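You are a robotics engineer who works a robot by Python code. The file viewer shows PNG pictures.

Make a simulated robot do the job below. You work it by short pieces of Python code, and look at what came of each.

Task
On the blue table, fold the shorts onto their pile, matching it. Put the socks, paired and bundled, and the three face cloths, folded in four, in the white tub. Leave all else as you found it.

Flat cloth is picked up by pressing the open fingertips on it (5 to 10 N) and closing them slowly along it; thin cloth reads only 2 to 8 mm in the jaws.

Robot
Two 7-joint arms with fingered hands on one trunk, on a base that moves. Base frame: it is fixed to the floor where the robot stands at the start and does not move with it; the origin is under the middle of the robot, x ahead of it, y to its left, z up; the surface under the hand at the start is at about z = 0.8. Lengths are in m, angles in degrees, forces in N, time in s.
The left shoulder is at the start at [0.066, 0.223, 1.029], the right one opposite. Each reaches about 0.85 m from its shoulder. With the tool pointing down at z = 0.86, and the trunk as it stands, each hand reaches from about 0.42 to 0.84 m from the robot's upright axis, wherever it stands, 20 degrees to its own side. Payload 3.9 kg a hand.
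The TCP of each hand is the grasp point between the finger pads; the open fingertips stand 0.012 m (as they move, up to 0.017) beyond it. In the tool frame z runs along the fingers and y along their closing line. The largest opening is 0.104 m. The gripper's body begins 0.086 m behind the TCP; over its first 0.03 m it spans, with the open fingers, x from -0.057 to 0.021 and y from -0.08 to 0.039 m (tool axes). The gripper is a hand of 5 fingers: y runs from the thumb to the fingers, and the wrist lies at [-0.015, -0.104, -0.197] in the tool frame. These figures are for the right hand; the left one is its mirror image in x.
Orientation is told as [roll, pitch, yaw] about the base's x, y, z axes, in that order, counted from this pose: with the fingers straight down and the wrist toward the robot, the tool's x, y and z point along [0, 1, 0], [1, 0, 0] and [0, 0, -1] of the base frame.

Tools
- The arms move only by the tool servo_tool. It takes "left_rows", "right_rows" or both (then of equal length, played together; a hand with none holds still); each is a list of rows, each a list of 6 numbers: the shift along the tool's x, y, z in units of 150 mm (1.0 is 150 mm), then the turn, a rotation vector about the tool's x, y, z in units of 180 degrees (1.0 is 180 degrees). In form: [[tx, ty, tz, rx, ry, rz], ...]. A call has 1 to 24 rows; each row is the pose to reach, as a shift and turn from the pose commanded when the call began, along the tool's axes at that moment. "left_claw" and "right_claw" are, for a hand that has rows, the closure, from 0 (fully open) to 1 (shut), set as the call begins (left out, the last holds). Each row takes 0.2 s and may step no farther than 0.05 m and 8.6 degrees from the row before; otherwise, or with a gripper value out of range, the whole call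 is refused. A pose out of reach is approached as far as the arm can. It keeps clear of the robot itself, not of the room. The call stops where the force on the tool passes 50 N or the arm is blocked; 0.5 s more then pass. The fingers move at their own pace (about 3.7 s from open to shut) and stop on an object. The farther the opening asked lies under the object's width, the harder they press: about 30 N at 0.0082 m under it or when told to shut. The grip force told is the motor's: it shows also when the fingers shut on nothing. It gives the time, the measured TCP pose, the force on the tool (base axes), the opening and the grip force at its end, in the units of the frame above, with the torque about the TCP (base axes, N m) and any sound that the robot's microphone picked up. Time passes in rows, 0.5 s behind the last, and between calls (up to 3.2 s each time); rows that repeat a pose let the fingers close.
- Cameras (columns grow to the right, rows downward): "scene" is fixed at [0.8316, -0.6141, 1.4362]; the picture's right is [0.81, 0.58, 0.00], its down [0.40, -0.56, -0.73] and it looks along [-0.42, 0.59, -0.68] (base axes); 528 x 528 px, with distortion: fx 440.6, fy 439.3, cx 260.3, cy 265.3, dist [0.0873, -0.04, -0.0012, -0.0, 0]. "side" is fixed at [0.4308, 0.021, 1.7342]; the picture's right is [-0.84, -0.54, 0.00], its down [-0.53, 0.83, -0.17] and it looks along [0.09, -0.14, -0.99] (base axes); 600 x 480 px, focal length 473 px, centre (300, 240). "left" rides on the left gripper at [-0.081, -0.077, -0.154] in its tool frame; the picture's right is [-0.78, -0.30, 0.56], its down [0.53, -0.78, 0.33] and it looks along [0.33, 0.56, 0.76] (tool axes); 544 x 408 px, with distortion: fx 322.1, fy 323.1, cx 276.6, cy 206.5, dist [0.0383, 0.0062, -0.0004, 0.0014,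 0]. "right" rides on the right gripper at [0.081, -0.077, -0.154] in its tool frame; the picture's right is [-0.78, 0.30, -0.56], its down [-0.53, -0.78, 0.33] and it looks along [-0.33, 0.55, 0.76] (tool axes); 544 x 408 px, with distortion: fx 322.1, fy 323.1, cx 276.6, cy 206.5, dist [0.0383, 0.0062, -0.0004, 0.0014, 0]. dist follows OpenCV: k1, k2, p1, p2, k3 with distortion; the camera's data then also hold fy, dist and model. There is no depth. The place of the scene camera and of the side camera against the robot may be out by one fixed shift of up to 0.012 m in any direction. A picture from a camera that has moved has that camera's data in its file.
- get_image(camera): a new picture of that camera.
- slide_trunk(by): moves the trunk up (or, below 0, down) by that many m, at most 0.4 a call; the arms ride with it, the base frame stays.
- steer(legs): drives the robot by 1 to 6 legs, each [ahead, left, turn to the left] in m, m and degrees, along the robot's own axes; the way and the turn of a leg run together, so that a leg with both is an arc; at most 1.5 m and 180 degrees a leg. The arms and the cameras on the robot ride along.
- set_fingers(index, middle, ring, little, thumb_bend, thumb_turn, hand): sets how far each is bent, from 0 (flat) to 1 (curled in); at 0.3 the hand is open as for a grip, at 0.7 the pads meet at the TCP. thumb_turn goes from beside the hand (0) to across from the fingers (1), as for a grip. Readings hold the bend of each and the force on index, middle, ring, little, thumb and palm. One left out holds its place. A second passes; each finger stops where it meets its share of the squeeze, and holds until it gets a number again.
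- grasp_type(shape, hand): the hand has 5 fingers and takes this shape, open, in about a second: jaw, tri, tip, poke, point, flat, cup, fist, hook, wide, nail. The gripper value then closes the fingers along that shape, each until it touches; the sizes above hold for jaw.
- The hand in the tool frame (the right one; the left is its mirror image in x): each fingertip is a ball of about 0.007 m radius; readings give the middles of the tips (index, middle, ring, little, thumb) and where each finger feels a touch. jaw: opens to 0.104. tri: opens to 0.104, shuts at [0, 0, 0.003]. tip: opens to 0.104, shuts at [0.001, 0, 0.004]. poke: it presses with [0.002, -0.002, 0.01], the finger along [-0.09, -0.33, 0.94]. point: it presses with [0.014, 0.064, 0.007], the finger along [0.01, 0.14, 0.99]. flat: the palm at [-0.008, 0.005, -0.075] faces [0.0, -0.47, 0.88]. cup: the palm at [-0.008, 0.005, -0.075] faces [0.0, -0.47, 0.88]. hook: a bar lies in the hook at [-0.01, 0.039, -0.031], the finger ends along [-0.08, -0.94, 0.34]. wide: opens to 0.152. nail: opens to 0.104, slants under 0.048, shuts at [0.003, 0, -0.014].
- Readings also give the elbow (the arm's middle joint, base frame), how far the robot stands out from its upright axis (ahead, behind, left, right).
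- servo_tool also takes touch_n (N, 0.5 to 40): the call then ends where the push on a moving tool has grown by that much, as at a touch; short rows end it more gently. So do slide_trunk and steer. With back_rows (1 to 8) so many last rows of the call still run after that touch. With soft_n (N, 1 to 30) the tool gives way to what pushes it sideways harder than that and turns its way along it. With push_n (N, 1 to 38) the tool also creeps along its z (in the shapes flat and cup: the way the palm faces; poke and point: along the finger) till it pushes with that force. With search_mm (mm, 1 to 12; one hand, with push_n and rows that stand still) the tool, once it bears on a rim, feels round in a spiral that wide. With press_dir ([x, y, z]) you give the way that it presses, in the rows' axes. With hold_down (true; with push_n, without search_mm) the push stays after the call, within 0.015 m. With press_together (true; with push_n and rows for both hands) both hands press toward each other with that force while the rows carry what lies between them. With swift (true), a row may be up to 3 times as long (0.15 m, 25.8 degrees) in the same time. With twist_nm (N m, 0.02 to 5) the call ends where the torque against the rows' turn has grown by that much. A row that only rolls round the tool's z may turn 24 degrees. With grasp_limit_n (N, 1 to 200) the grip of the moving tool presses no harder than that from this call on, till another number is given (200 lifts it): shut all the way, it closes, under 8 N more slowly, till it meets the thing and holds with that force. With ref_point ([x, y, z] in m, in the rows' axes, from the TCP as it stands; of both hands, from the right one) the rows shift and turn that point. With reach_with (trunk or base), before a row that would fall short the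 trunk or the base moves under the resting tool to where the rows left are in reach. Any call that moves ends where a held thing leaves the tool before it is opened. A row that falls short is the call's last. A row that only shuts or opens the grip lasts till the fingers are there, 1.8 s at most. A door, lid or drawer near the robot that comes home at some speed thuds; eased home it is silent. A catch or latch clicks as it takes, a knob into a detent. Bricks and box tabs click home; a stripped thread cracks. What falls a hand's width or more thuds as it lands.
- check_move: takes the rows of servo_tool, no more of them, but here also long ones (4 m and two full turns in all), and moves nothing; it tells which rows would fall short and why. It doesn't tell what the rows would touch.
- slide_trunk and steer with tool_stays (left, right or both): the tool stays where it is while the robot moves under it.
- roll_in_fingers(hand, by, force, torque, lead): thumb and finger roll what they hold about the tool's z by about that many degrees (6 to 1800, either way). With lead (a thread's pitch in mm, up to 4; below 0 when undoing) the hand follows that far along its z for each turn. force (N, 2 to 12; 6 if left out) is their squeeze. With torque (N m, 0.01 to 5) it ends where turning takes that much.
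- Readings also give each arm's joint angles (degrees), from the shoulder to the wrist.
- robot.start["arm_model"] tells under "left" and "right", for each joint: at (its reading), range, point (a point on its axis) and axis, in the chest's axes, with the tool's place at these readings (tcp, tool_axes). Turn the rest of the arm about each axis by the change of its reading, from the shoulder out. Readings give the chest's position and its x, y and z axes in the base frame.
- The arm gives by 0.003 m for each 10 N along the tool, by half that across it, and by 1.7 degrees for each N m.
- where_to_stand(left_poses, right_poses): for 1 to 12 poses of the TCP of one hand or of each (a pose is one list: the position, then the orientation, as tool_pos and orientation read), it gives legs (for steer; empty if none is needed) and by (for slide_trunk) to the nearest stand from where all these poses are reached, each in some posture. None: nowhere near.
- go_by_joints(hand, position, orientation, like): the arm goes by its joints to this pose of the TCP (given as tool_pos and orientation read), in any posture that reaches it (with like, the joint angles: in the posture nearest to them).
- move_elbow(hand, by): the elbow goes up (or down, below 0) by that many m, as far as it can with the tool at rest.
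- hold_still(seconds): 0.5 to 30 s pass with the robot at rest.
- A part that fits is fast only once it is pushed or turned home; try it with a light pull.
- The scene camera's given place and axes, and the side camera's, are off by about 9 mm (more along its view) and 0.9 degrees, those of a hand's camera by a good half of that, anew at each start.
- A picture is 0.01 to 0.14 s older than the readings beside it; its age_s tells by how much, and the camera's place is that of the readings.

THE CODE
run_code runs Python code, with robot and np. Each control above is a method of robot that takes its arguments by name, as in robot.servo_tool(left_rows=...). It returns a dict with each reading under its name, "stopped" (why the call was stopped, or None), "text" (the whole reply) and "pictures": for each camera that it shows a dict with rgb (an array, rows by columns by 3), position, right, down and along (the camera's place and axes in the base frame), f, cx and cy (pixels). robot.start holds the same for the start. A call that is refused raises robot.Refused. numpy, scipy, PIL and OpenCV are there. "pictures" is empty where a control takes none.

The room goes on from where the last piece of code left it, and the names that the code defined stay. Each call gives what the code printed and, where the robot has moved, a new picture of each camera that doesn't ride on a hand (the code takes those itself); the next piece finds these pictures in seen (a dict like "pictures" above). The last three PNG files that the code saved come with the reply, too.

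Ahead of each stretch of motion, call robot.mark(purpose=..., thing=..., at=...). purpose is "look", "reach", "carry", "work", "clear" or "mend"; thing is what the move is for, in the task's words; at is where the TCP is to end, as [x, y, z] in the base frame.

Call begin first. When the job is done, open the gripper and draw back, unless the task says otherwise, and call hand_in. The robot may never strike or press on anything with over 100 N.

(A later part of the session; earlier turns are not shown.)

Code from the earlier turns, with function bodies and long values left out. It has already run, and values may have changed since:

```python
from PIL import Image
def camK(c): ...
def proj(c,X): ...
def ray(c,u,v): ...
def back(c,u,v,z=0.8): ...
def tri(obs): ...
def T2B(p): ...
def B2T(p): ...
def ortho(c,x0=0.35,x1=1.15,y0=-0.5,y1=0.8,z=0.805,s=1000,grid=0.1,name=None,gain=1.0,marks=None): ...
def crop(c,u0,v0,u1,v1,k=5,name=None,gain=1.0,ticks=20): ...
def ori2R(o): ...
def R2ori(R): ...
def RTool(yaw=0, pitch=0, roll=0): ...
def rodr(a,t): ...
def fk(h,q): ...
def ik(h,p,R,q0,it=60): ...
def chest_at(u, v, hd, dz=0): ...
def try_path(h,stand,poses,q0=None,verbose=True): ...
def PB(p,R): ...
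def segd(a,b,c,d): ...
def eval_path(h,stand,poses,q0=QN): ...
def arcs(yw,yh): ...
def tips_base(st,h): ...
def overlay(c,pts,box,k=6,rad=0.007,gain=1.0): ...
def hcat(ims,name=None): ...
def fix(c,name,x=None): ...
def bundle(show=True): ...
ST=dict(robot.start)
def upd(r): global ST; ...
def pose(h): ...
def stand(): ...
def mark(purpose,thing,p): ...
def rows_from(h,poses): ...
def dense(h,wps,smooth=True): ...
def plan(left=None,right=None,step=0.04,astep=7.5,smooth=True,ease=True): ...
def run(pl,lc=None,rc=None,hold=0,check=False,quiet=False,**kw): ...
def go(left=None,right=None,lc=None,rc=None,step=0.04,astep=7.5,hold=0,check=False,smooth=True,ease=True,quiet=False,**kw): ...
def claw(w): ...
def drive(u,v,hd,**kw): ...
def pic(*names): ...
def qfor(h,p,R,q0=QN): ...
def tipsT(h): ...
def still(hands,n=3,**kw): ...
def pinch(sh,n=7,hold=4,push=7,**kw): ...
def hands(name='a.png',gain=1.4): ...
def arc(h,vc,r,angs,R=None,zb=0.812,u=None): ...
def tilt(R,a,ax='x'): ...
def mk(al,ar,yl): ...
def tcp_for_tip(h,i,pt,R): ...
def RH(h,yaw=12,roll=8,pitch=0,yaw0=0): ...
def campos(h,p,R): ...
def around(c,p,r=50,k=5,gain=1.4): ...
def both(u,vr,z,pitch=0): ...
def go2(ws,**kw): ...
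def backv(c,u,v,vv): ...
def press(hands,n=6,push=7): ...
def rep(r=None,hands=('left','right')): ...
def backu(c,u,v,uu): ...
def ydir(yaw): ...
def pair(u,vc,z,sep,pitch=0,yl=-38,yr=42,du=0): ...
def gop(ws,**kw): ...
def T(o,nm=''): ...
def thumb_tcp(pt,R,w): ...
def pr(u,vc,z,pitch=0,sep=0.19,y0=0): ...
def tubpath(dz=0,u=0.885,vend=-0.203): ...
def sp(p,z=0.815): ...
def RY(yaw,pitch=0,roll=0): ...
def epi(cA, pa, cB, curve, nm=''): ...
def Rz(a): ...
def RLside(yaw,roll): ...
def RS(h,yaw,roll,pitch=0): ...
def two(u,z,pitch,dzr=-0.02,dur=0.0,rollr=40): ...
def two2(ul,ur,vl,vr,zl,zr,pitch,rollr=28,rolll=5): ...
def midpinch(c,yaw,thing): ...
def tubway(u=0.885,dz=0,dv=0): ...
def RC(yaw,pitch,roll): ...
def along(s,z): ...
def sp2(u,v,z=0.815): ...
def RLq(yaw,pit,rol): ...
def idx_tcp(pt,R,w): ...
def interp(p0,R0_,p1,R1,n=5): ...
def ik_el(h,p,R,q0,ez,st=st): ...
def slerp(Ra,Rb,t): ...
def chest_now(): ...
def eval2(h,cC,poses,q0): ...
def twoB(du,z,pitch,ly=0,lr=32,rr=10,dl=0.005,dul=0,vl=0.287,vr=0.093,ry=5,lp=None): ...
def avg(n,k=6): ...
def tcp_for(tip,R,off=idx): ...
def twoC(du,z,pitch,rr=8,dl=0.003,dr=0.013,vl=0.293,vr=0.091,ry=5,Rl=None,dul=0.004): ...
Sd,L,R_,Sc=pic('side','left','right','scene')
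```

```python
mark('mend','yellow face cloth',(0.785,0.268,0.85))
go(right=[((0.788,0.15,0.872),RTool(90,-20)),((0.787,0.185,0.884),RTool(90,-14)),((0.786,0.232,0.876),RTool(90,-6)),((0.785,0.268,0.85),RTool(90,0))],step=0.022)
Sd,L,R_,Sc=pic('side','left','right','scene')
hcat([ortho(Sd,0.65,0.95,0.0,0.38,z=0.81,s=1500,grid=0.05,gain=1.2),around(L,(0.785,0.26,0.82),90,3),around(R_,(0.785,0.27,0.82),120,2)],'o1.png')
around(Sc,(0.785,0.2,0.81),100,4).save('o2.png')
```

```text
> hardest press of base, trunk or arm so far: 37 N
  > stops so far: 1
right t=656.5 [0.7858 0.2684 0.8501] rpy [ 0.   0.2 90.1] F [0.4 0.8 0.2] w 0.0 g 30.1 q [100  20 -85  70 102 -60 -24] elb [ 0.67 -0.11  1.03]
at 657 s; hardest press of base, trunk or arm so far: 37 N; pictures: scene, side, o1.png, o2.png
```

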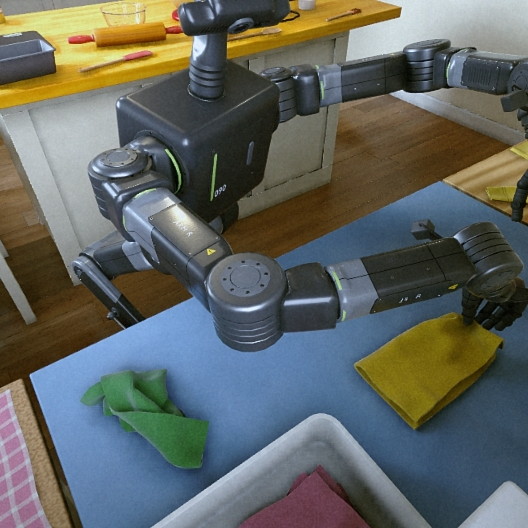

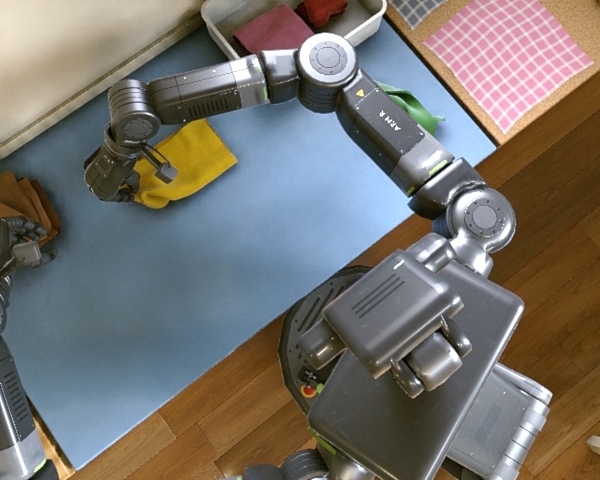

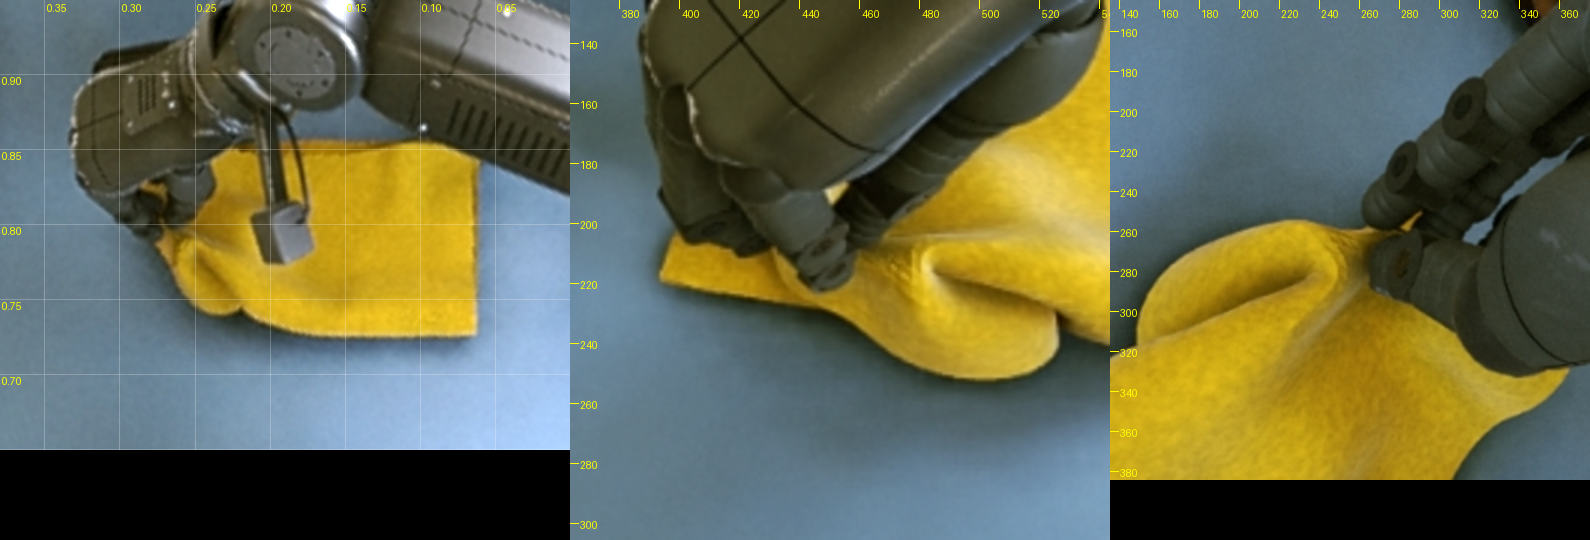

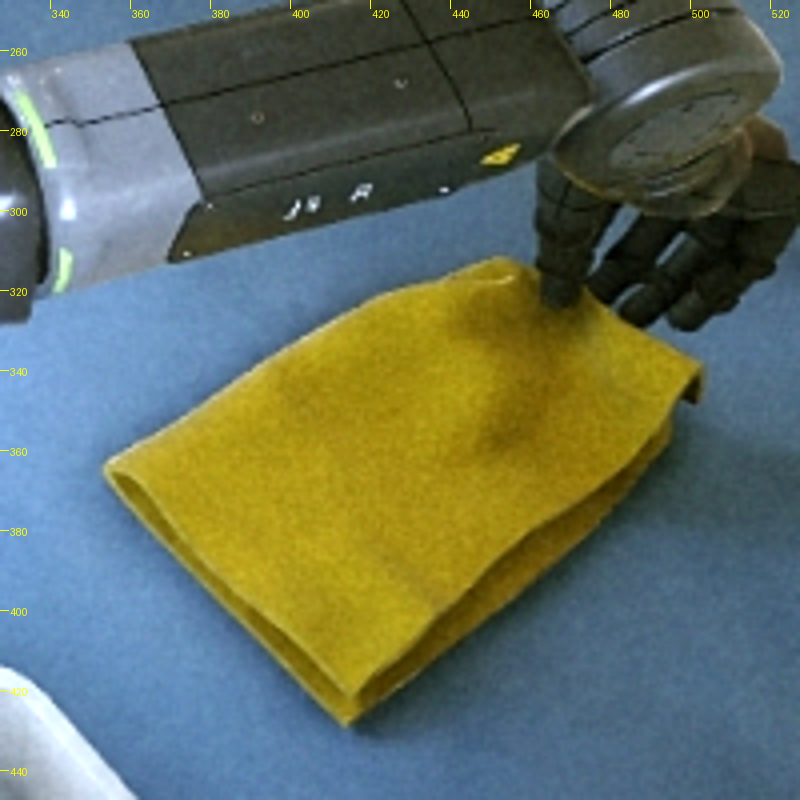

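```python
L=avg('left',4);R_=avg('right',4);Sd=avg('side',4)
a=crop(L,380,150,544,290,6,gain=1.4)
b=crop(R_,100,200,380,400,3,gain=1.4)
hcat([a,b],'o1.png')
ortho(Sd,0.70,0.90,0.15,0.36,z=0.82,s=4000,grid=0.02,gain=1.2,name='o2.png')
for c_ in (L,R_): print(B2T(c_['position']))
```

```text
[0.672487   0.36991084 1.1349156 ]
[0.7103155  0.19404409 0.99067451]
at 657 s; hardest press of base, trunk or arm so far: 37 N; pictures: o1.png, o2.png
```

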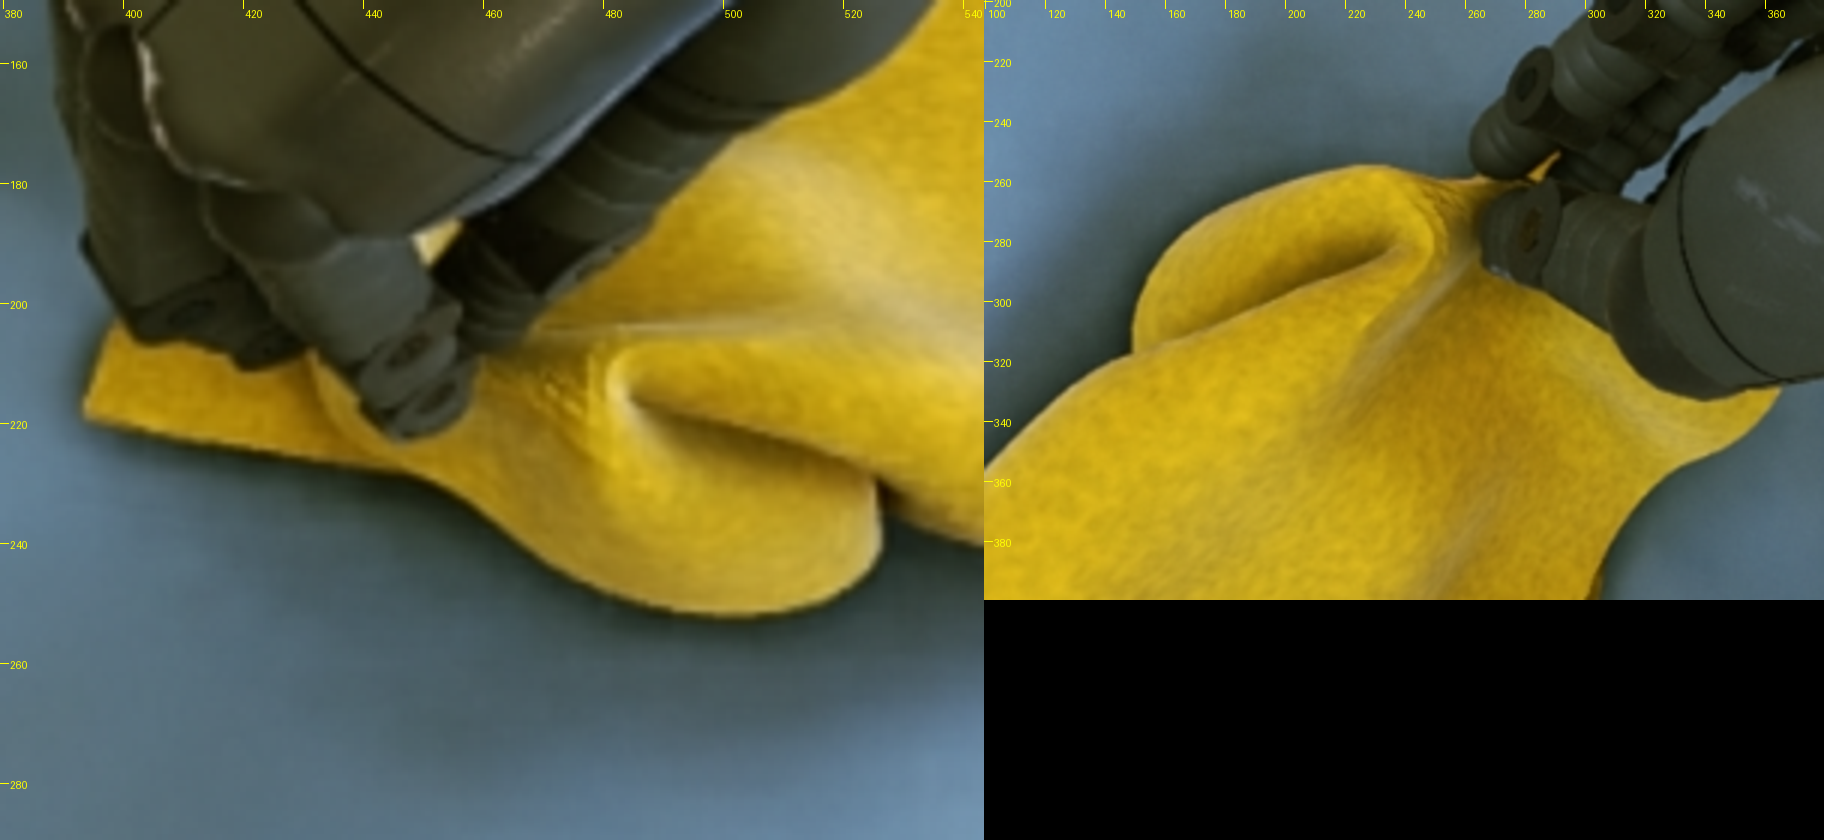

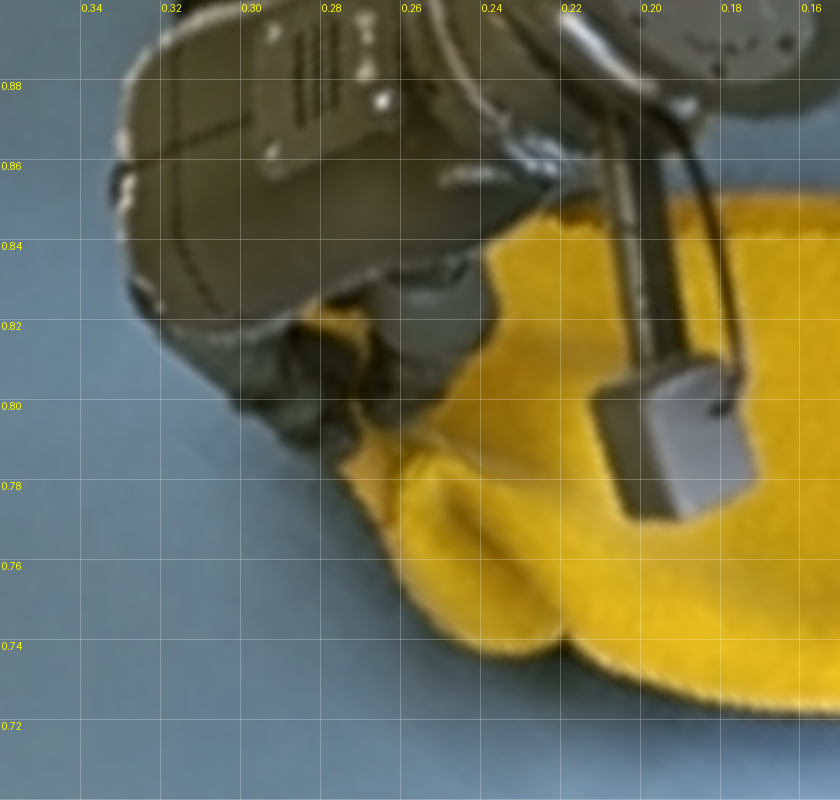

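```python
for px in [(393,218),(452,230),(500,252),(527,235),(485,213),(432,208)]:
    print(px,[np.round(B2T(back(L,px[0],px[1],z)),3).tolist() for z in (0.806,0.82,0.835)])
for px in [(150,310),(180,265),(228,255),(238,280),(150,317)]:
    print('R',px,[np.round(B2T(back(R_,px[0],px[1],z)),3).tolist() for z in (0.806,0.82,0.835)])
print(T([(L,484,214),(R_,238,280)],'t.png'))
print(T([(L,526,231),(R_,150,317)],'t2.png'))
```

```text
(393, 218) [[0.814, 0.306, 0.806], [0.808, 0.309, 0.82], [0.802, 0.312, 0.835]]
(452, 230) [[0.779, 0.265, 0.806], [0.774, 0.269, 0.82], [0.769, 0.274, 0.835]]
(500, 252) [[0.744, 0.243, 0.806], [0.741, 0.248, 0.82], [0.738, 0.254, 0.835]]
(527, 235) [[0.749, 0.215, 0.806], [0.746, 0.222, 0.82], [0.742, 0.229, 0.835]]
(485, 213) [[0.782, 0.231, 0.806], [0.777, 0.237, 0.82], [0.772, 0.243, 0.835]]
(432, 208) [[0.807, 0.268, 0.806], [0.802, 0.272, 0.82], [0.796, 0.277, 0.835]]
R (150, 310) [[0.744, 0.224, 0.806], [0.741, 0.222, 0.82], [0.739, 0.22, 0.835]]
R (180, 265) [[0.746, 0.252, 0.806], [0.744, 0.248, 0.82], [0.741, 0.243, 0.835]]
R (228, 255) [[0.77, 0.273, 0.806], [0.766, 0.267, 0.82], [0.761, 0.26, 0.835]]
R (238, 280) [[0.783, 0.262, 0.806], [0.778, 0.256, 0.82], [0.772, 0.251, 0.835]]
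R (150, 317) [[0.746, 0.222, 0.806], [0.743, 0.219, 0.82], [0.74, 0.217, 0.835]]
t.png [0.769 0.248 0.843] [[0.1, 0.2], [0.3, 0.2]]
[0.76865516 0.24792156 0.84332018]
t2.png [0.746 0.22  0.819] [[2.7, 3.1], [6.3, 2.0]]
[0.74623251 0.21995674 0.81881793]
at 657 s; hardest press of base, trunk or arm so far: 37 N; pictures: none, as the robot has not moved
```

```python
mark('mend','yellow face cloth',(0.778,0.268,0.862))
go(right=[((0.778,0.268,0.862),RTool(62,-12))],step=0.02,astep=6)
L,R_,Sd=pic('left','right','side')
hcat([ortho(Sd,0.65,0.95,0.0,0.38,z=0.81,s=1500,grid=0.05,gain=1.2),around(L,(0.785,0.26,0.82),90,3),around(R_,(0.785,0.27,0.82),140,2)],'o1.png')
```

```text
> hardest press of base, trunk or arm so far: 37 N
  > stops so far: 1
right t=658.2 [0.7776 0.2675 0.8621] rpy [  0.1 -12.1  61.7] F [-0.   0.6 -0.4] w 0.0 g 29.9 q [104  29 -94  94  67 -43  34] elb [ 0.67 -0.17  1.05]
at 659 s; hardest press of base, trunk or arm so far: 37 N; pictures: scene, side, o1.png
```

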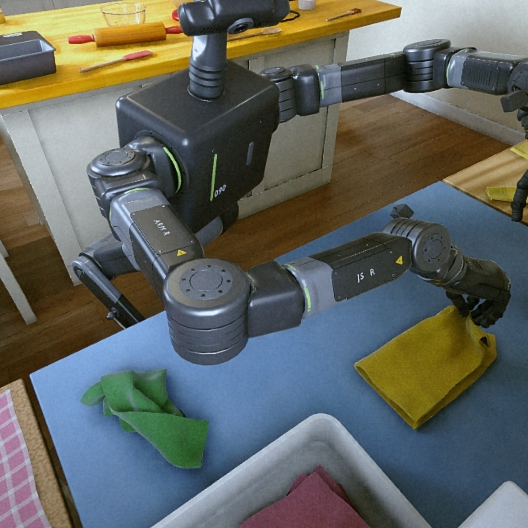

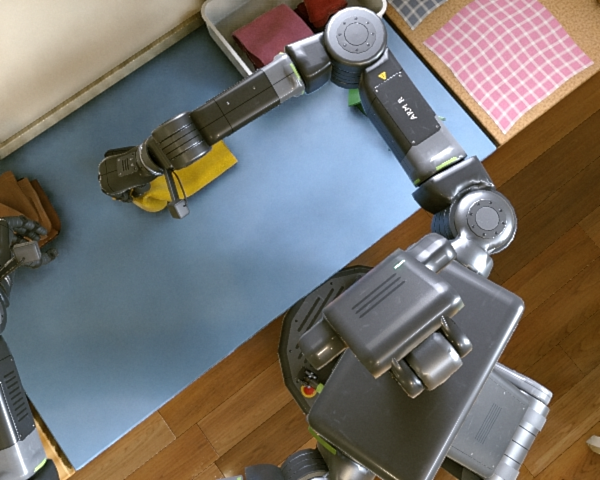

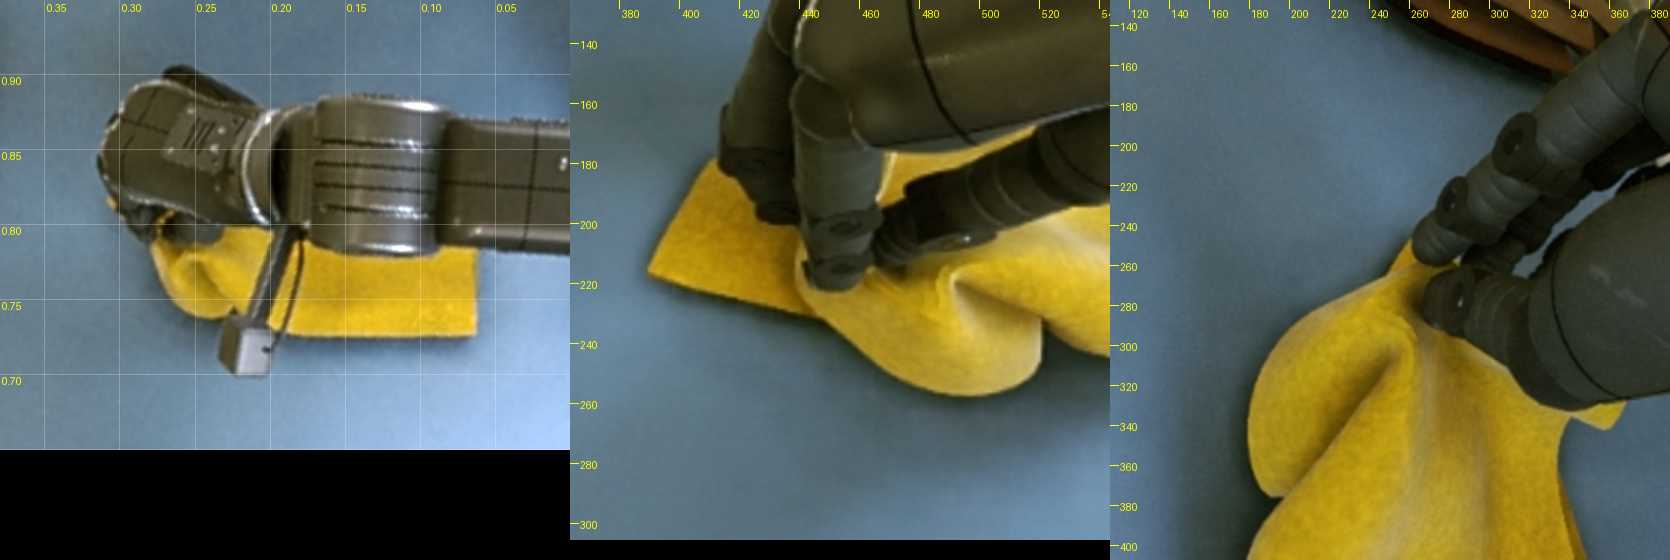

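```python
mark('mend','yellow face cloth',(0.79,0.16,0.93))
still(['right'],1,right_claw=claw(0.04))
go(right=[((0.78,0.262,0.895),RTool(60,-10)),((0.79,0.16,0.93),RTool(55,0))],step=0.03)
```

```text
> hardest press of base, trunk or arm so far: 37 N
  > stops so far: 1
right t=659.8 [0.7776 0.2676 0.862 ] rpy [  0.1 -12.1  61.8] F [ 0.1  0.8 -0.1] w 0.0407 g 0.0 q [104  29 -94  94  67 -43  34] elb [ 0.67 -0.17  1.05]
  > hardest press of base, trunk or arm so far: 37 N
  > stops so far: 1
right t=661.5 [0.7905 0.1595 0.93  ] rpy [ 0.3  0.1 55.3] F [-0.1  1.4 -0.1] w 0.0403 g 0.1 q [115  39 -92  96  87 -62  25] elb [ 0.66 -0.23  1.09]
at 662 s; hardest press of base, trunk or arm so far: 37 N; pictures: scene, side
```

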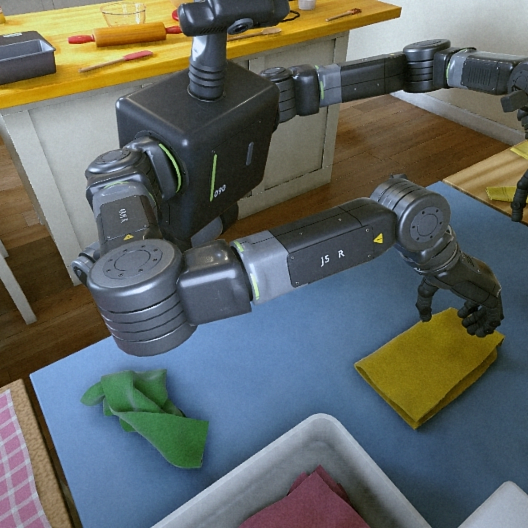

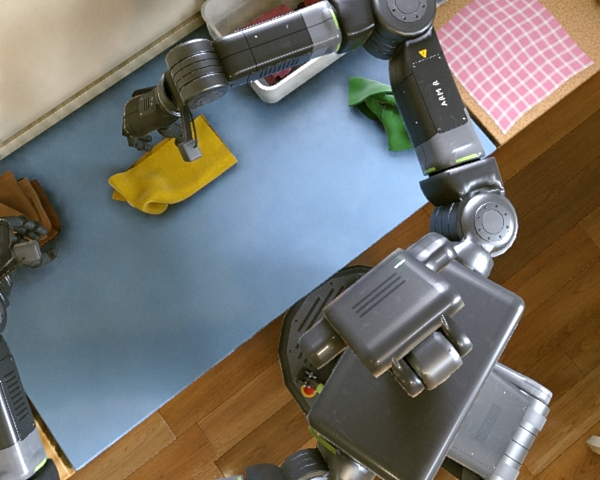

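```python
L,R_,Sd,Sc=avg('left',3),avg('right',3),avg('side',3),avg('scene',3)
hcat([ortho(Sd,0.65,0.95,0.0,0.38,z=0.81,s=1500,grid=0.05,gain=1.2),around(L,(0.785,0.26,0.82),90,3),around(R_,(0.785,0.26,0.82),140,2)],'o1.png')
around(Sc,(0.785,0.2,0.81),100,4).save('o2.png')
```

```text
at 662 s; hardest press of base, trunk or arm so far: 37 N; pictures: o1.png, o2.png
```

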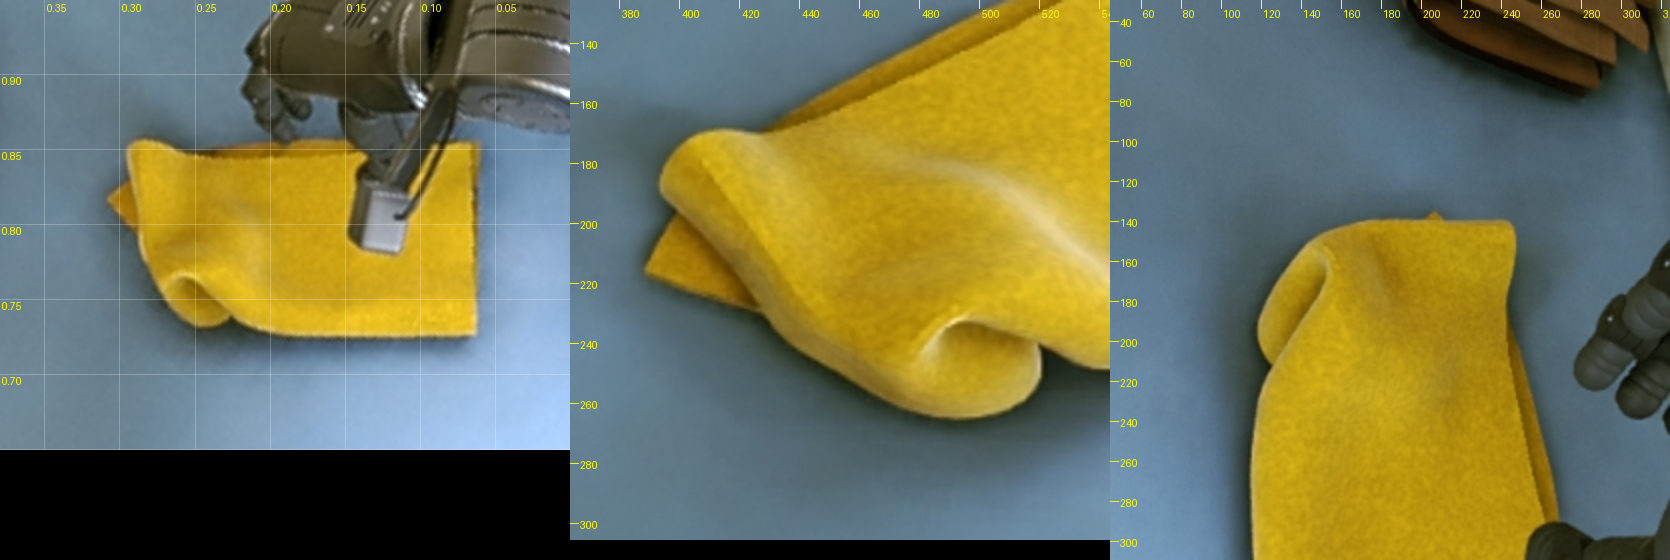

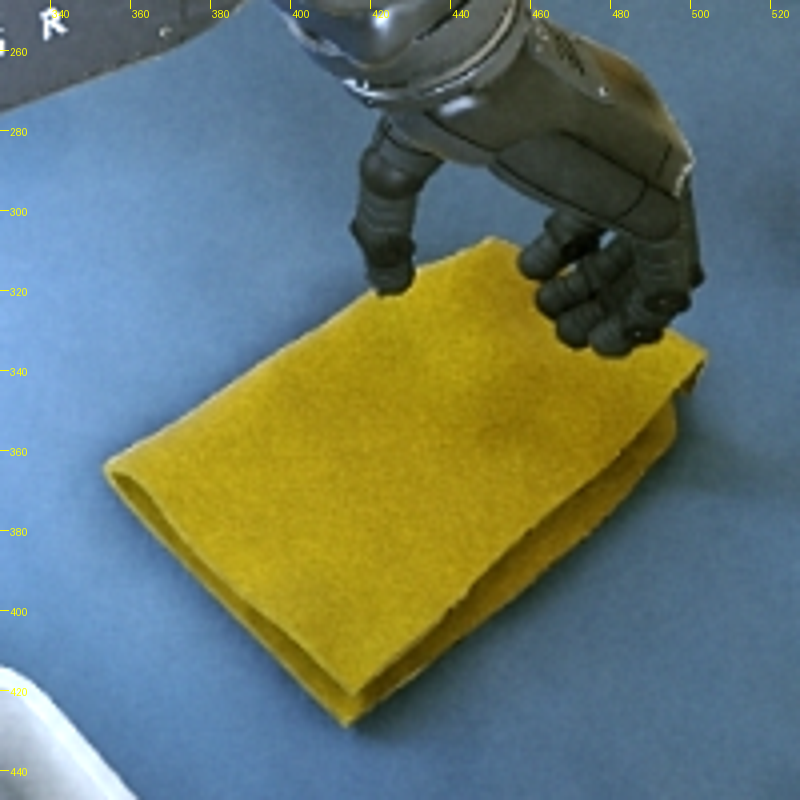

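```python
a=crop(L,440,210,544,290,9,gain=1.4)
b=crop(R_,100,135,190,235,7,gain=1.4)
hcat([a,b],'o1.png')
u_,v_=proj(Sd,T2B((0.755,0.245,0.82)))[0];print(u_,v_)
crop(Sd,int(u_)-35,int(v_)-35,int(u_)+35,int(v_)+25,12,name='o2.png',gain=1.2)
for c_ in (L,R_): print(B2T(c_['position']))
```

```text
153.9770359688321 201.98045339144946
[0.67284396 0.36950753 1.13471605]
[0.68623362 0.14081552 1.0706428 ]
at 662 s; hardest press of base, trunk or arm so far: 37 N; pictures: o1.png, o2.png
```

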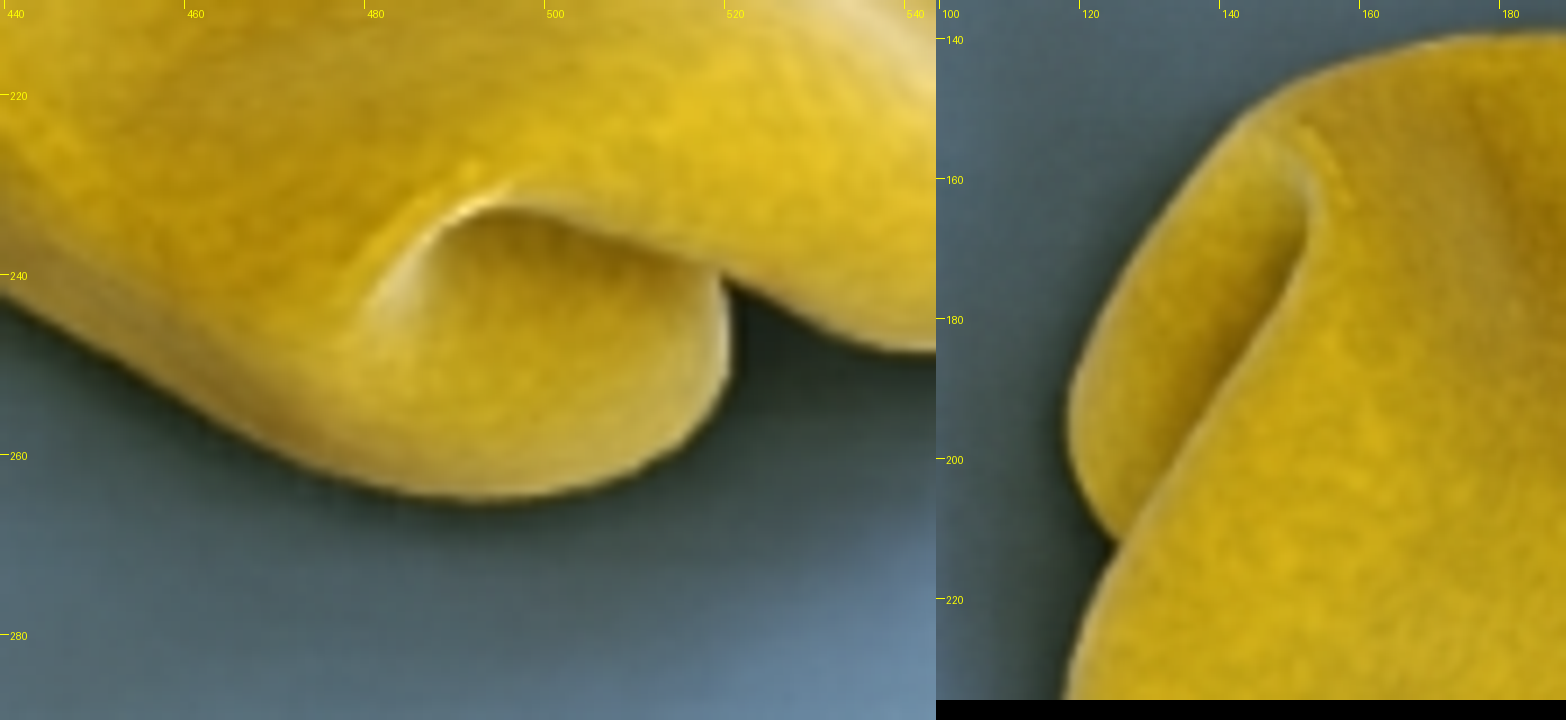

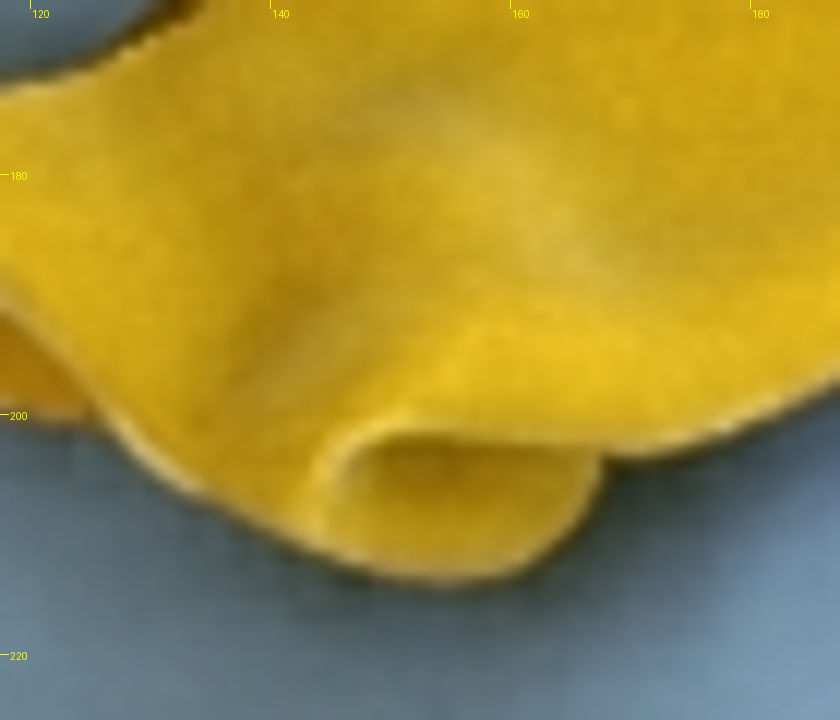

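```python
for z in (0.81,0.82,0.83):
    print(z,'L',[np.round(B2T(back(L,a,b,z))[:2],3).tolist() for a,b in [(495,265),(520,248),(505,248),(495,232)]],
      'S',[np.round(B2T(back(Sd,a,b,z))[:2],3).tolist() for a,b in [(154,214),(167,205),(157,208),(151,201)]],
      'R',[np.round(B2T(back(R_,a,b,z))[:2],3).tolist() for a,b in [(118,193),(126,212),(131,190),(153,168)]])
for h,ps in (('left',[((0.74,0.24,0.87),RTool(-35)),((0.742,0.24,0.816),RTool(-35)),((0.738,0.305,0.816),RTool(-35))]),('right',[((0.755,0.10,0.87),RTool(42)),((0.755,0.10,0.817),RTool(42))])):
    o=eval2(h,chest_now(),[(np.array(p),R) for p,R in ps],ST[h+'_joint angles'])
    print(h,o[0],[np.round(a[3],2).tolist() for a in o[1]])
```

```text
0.81 L [[0.735, 0.254], [0.74, 0.229], [0.745, 0.238], [0.761, 0.236]] S [[0.739, 0.26], [0.738, 0.229], [0.745, 0.248], [0.764, 0.249]] R [[0.733, 0.242], [0.737, 0.226], [0.742, 0.245], [0.761, 0.266]]
0.82 L [[0.733, 0.258], [0.738, 0.233], [0.742, 0.242], [0.758, 0.24]] S [[0.735, 0.259], [0.734, 0.228], [0.741, 0.247], [0.76, 0.249]] R [[0.731, 0.238], [0.735, 0.223], [0.74, 0.241], [0.758, 0.261]]
0.83 L [[0.731, 0.261], [0.736, 0.237], [0.74, 0.246], [0.755, 0.245]] S [[0.731, 0.258], [0.73, 0.228], [0.737, 0.246], [0.756, 0.248]] R [[0.729, 0.234], [0.733, 0.22], [0.738, 0.237], [0.755, 0.256]]
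left 49.069886598234845 [[0.44, 0.51, 1.03], [0.44, 0.51, 0.99], [0.41, 0.54, 0.98]]
right 28.832878231382765 [[0.64, -0.28, 1.05], [0.64, -0.28, 1.01]]
at 662 s; hardest press of base, trunk or arm so far: 37 N; pictures: none, as the robot has not moved
```

```python
RL=RTool(-35,-25)
pk=np.array([-0.002,-0.002,0.003])
tl=tcp_for((0.738,0.245,0.842),RL,pk)
mark('mend','yellow face cloth',tl)
upd(robot.grasp_type(shape='poke',hand='left'))
print(np.round(tipsT('left')-pose('left')[0],3))
go(left=[(tl+np.array([-0.005,0.05,0.05]),RTool(-25,-18)),(tl,RL)],right=[((0.762,0.11,0.875),RTool(45)),((0.757,0.10,0.828),RTool(42))],step=0.035)
print(np.round(tipsT('left'),3))
L,R_,Sd=pic('left','right','side')
hcat([ortho(Sd,0.65,0.95,0.0,0.38,z=0.82,s=1500,grid=0.05,gain=1.2),around(L,(0.745,0.245,0.82),90,3),around(R_,(0.745,0.245,0.82),90,3)],'o1.png')
```

```text
[[ 0.007 -0.002 -0.004]
 [-0.004  0.02   0.038]
 [-0.006  0.038  0.044]
 [-0.009  0.051  0.044]
 [ 0.002 -0.     0.041]]
  > hardest press of base, trunk or arm so far: 37 N
  > stops so far: 1
left t=665.3 [0.7394 0.2454 0.8464] rpy [  0.2 -25.3 -35.3] F [0.2 0.4 1.4] w 0.0 g 0.1 q [ 94  40 -90 105  63 -26  23] elb [0.37 0.56 1.  ]
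right t=665.3 [0.757  0.0997 0.8279] rpy [ 0.  -0.1 42.1] F [ 0.1  0.5 -0.1] w 0.0403 g 0.0 q [107  50 -99 115  63 -59  52] elb [ 0.64 -0.28  1.05]
[[0.739 0.242 0.843]
 [0.725 0.267 0.888]
 [0.73  0.282 0.893]
 [0.733 0.294 0.899]
 [0.719 0.252 0.882]]
at 665 s; hardest press of base, trunk or arm so far: 37 N; pictures: scene, side, o1.png
```

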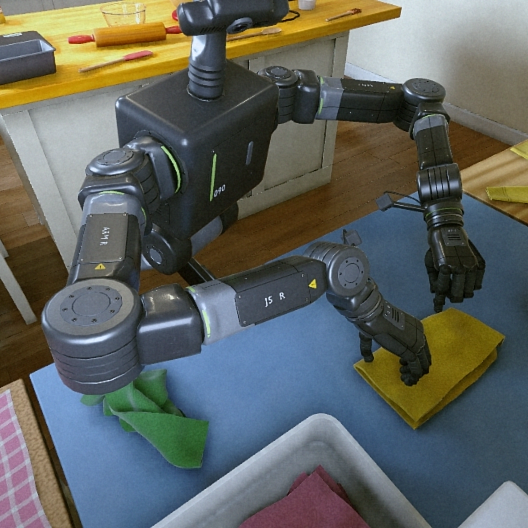

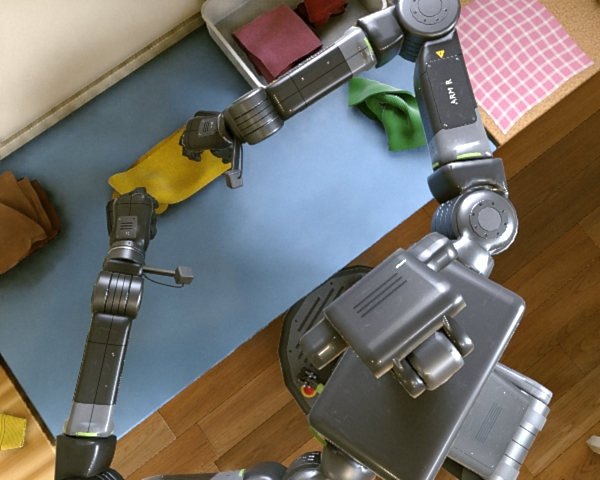

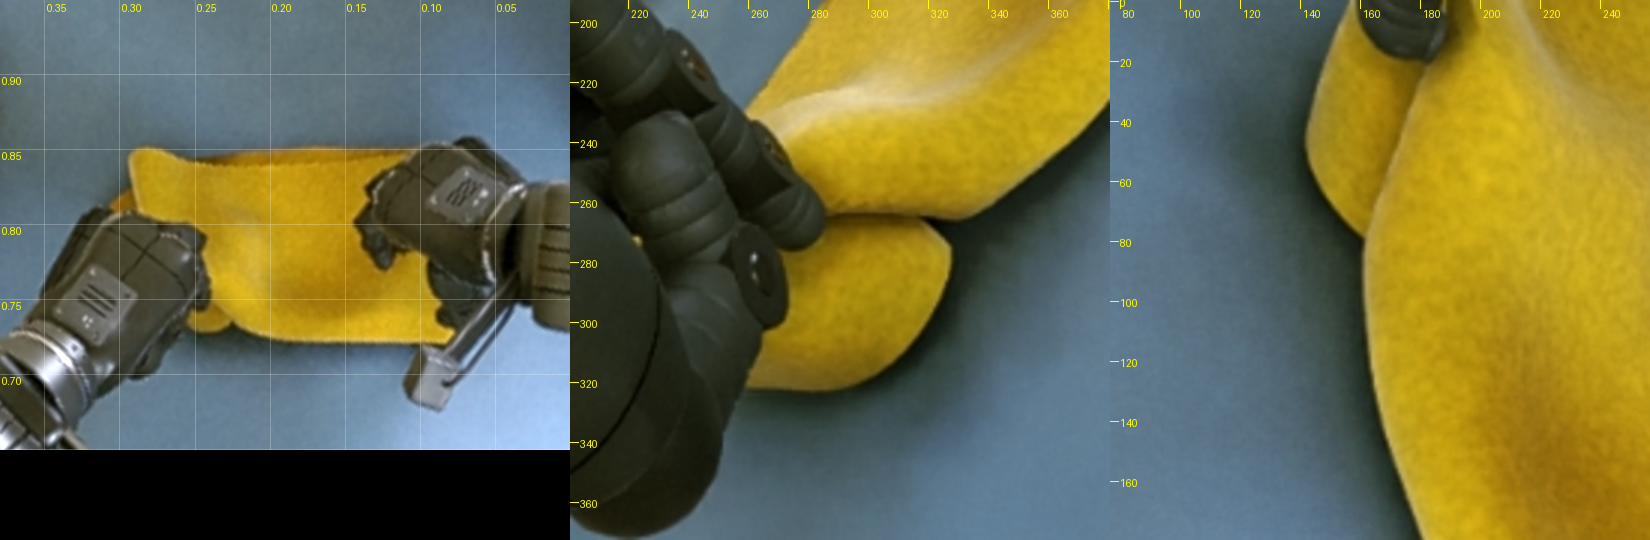

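```python
for q in [(0.739,0.242,0.82),(0.739,0.242,0.812),(0.742,0.238,0.82)]:
    print(q,np.round(proj(L,T2B(q))[0]),np.round(proj(R_,T2B(q))[0]))
for z in (0.81,0.82,0.83):
    print(z,'L',[np.round(B2T(back(L,a,b,z))[:2],3).tolist() for a,b in [(326,276),(315,266),(310,310),(285,322),(298,288)]],
      'R',[np.round(B2T(back(R_,a,b,z))[:2],3).tolist() for a,b in [(161,78),(148,64),(142,45),(156,5)]])
```

```text
(0.739, 0.242, 0.82) [299. 283.] [159.  37.]
(0.739, 0.242, 0.812) [307. 290.] [156.  47.]
(0.742, 0.238, 0.82) [301. 276.] [167.  43.]
0.81 L [[0.735, 0.228], [0.749, 0.226], [0.729, 0.251], [0.74, 0.266], [0.749, 0.244]] R [[0.736, 0.223], [0.731, 0.231], [0.732, 0.244], [0.751, 0.274]]
0.82 L [[0.724, 0.23], [0.737, 0.228], [0.718, 0.251], [0.729, 0.265], [0.737, 0.245]] R [[0.73, 0.215], [0.726, 0.223], [0.727, 0.235], [0.745, 0.264]]
0.83 L [[0.713, 0.232], [0.725, 0.23], [0.707, 0.251], [0.717, 0.264], [0.725, 0.246]] R [[0.725, 0.208], [0.721, 0.215], [0.722, 0.226], [0.738, 0.253]]
at 665 s; hardest press of base, trunk or arm so far: 37 N; pictures: none, as the robot has not moved
```

```python
pl,_=pose('left');pr,Rr=pose('right')
tl=pl+np.array([0.002,-0.002,-0.023])
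mark('mend','yellow face cloth',tl+np.array([-0.003,0.06,-0.003]))
go(left=[(tl,RL)],right=[((0.757,0.10,0.82),Rr)],step=0.012,quiet=True)
press(['left','right'],4,7)
print(np.round(tipsT('left')[0],4))
pl,_=pose('left');pr,Rr=pose('right')
go(left=[(pl+np.array([-0.008,0.03,0]),RL),(pl+np.array([-0.005,0.058,0]),RL)],right=[(pr,Rr),(pr,Rr)],step=0.008,push_n=7)
print(np.round(tipsT('left')[0],4))
L,R_,Sd,Sc=pic('left','right','side','scene')
hcat([ortho(Sd,0.65,0.95,0.0,0.38,z=0.815,s=1500,grid=0.05,gain=1.2),Image.fromarray(L['rgb']),Image.fromarray(R_['rgb'])],'o1.png')
around(Sc,(0.785,0.2,0.81),100,4).save('o2.png')
```

```text
> hardest press of base, trunk or arm so far: 37 N
  > stops so far: 1
left t=668.2 [0.7423 0.2431 0.8146] rpy [  0.  -25.1 -35.1] F [-0.3  0.4  1.6] w 0.0 g 0.1 q [ 90  39 -90 103  59 -24  24] elb [0.38 0.56 0.98]
right t=668.2 [0.7572 0.101  0.8165] rpy [-0.1 -0.4 42. ] F [ 0.2 -0.2  7.4] w 0.0403 g 0.1 q [105  50 -99 115  61 -58  53] elb [ 0.64 -0.28  1.05]
[0.7419 0.2396 0.8115]
  > hardest press of base, trunk or arm so far: 37 N
  > stops so far: 1
left t=670.5 [0.7377 0.3004 0.8115] rpy [  0.  -25.  -34.7] F [-0.7 -2.4  7.2] w 0.0 g 0.0 q [ 94  45 -96 101  78 -18   5] elb [0.35 0.58 1.  ]
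right t=670.5 [0.757  0.1008 0.8169] rpy [ 0.  -0.5 42.1] F [-0.6  1.   8.1] w 0.0372 g 0.0 q [105  50 -99 115  61 -58  52] elb [ 0.64 -0.28  1.05]
[0.7377 0.2987 0.8096]
at 671 s; hardest press of base, trunk or arm so far: 37 N; pictures: scene, side, o1.png, o2.png
```

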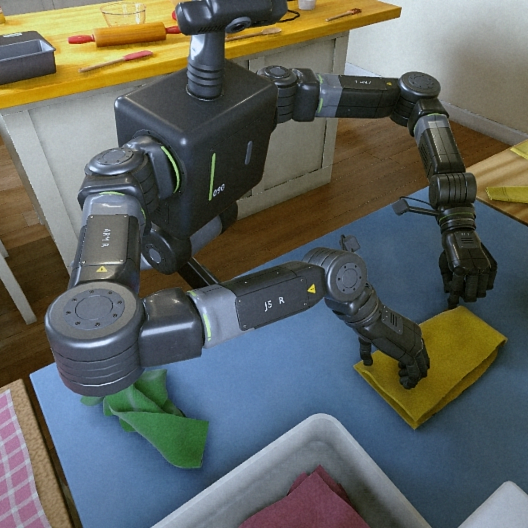

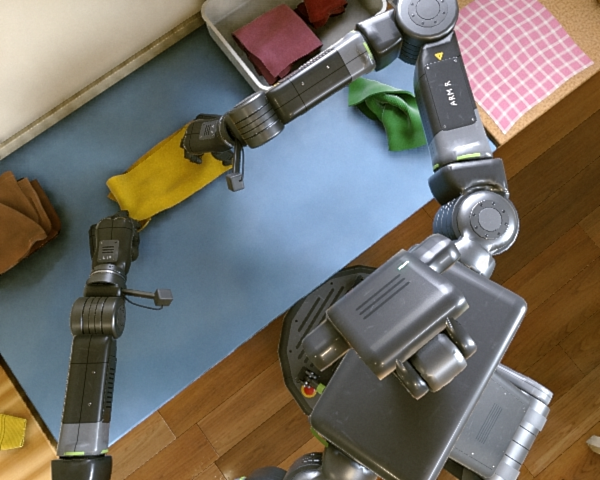

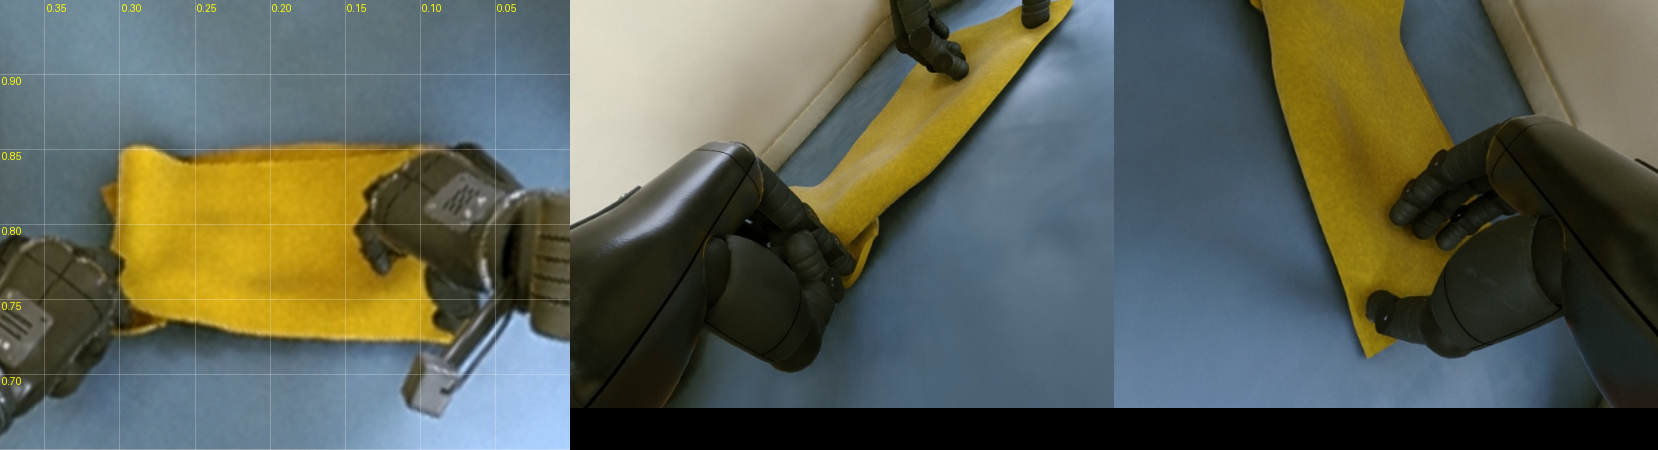

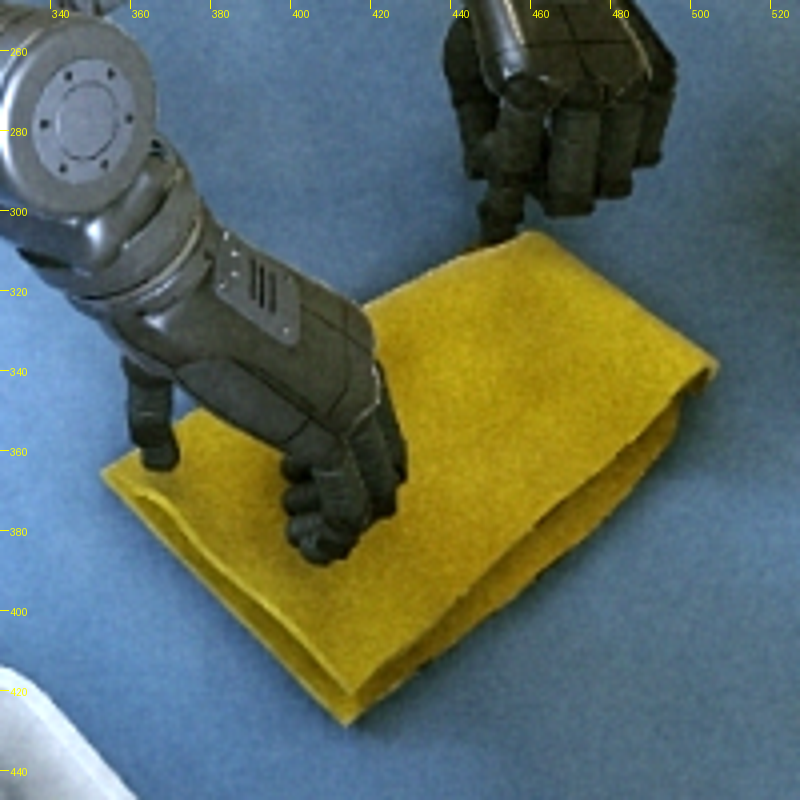

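```python
L=avg('left',4);Sd=avg('side',4)
a=crop(L,200,170,350,320,5,gain=1.6)
u_,v_=proj(Sd,T2B((0.77,0.28,0.82)))[0]
b=crop(Sd,int(u_)-40,int(v_)-40,int(u_)+40,int(v_)+35,10,gain=1.2)
hcat([a,b],'o1.png')
```

```text
at 671 s; hardest press of base, trunk or arm so far: 37 N; pictures: o1.png
```

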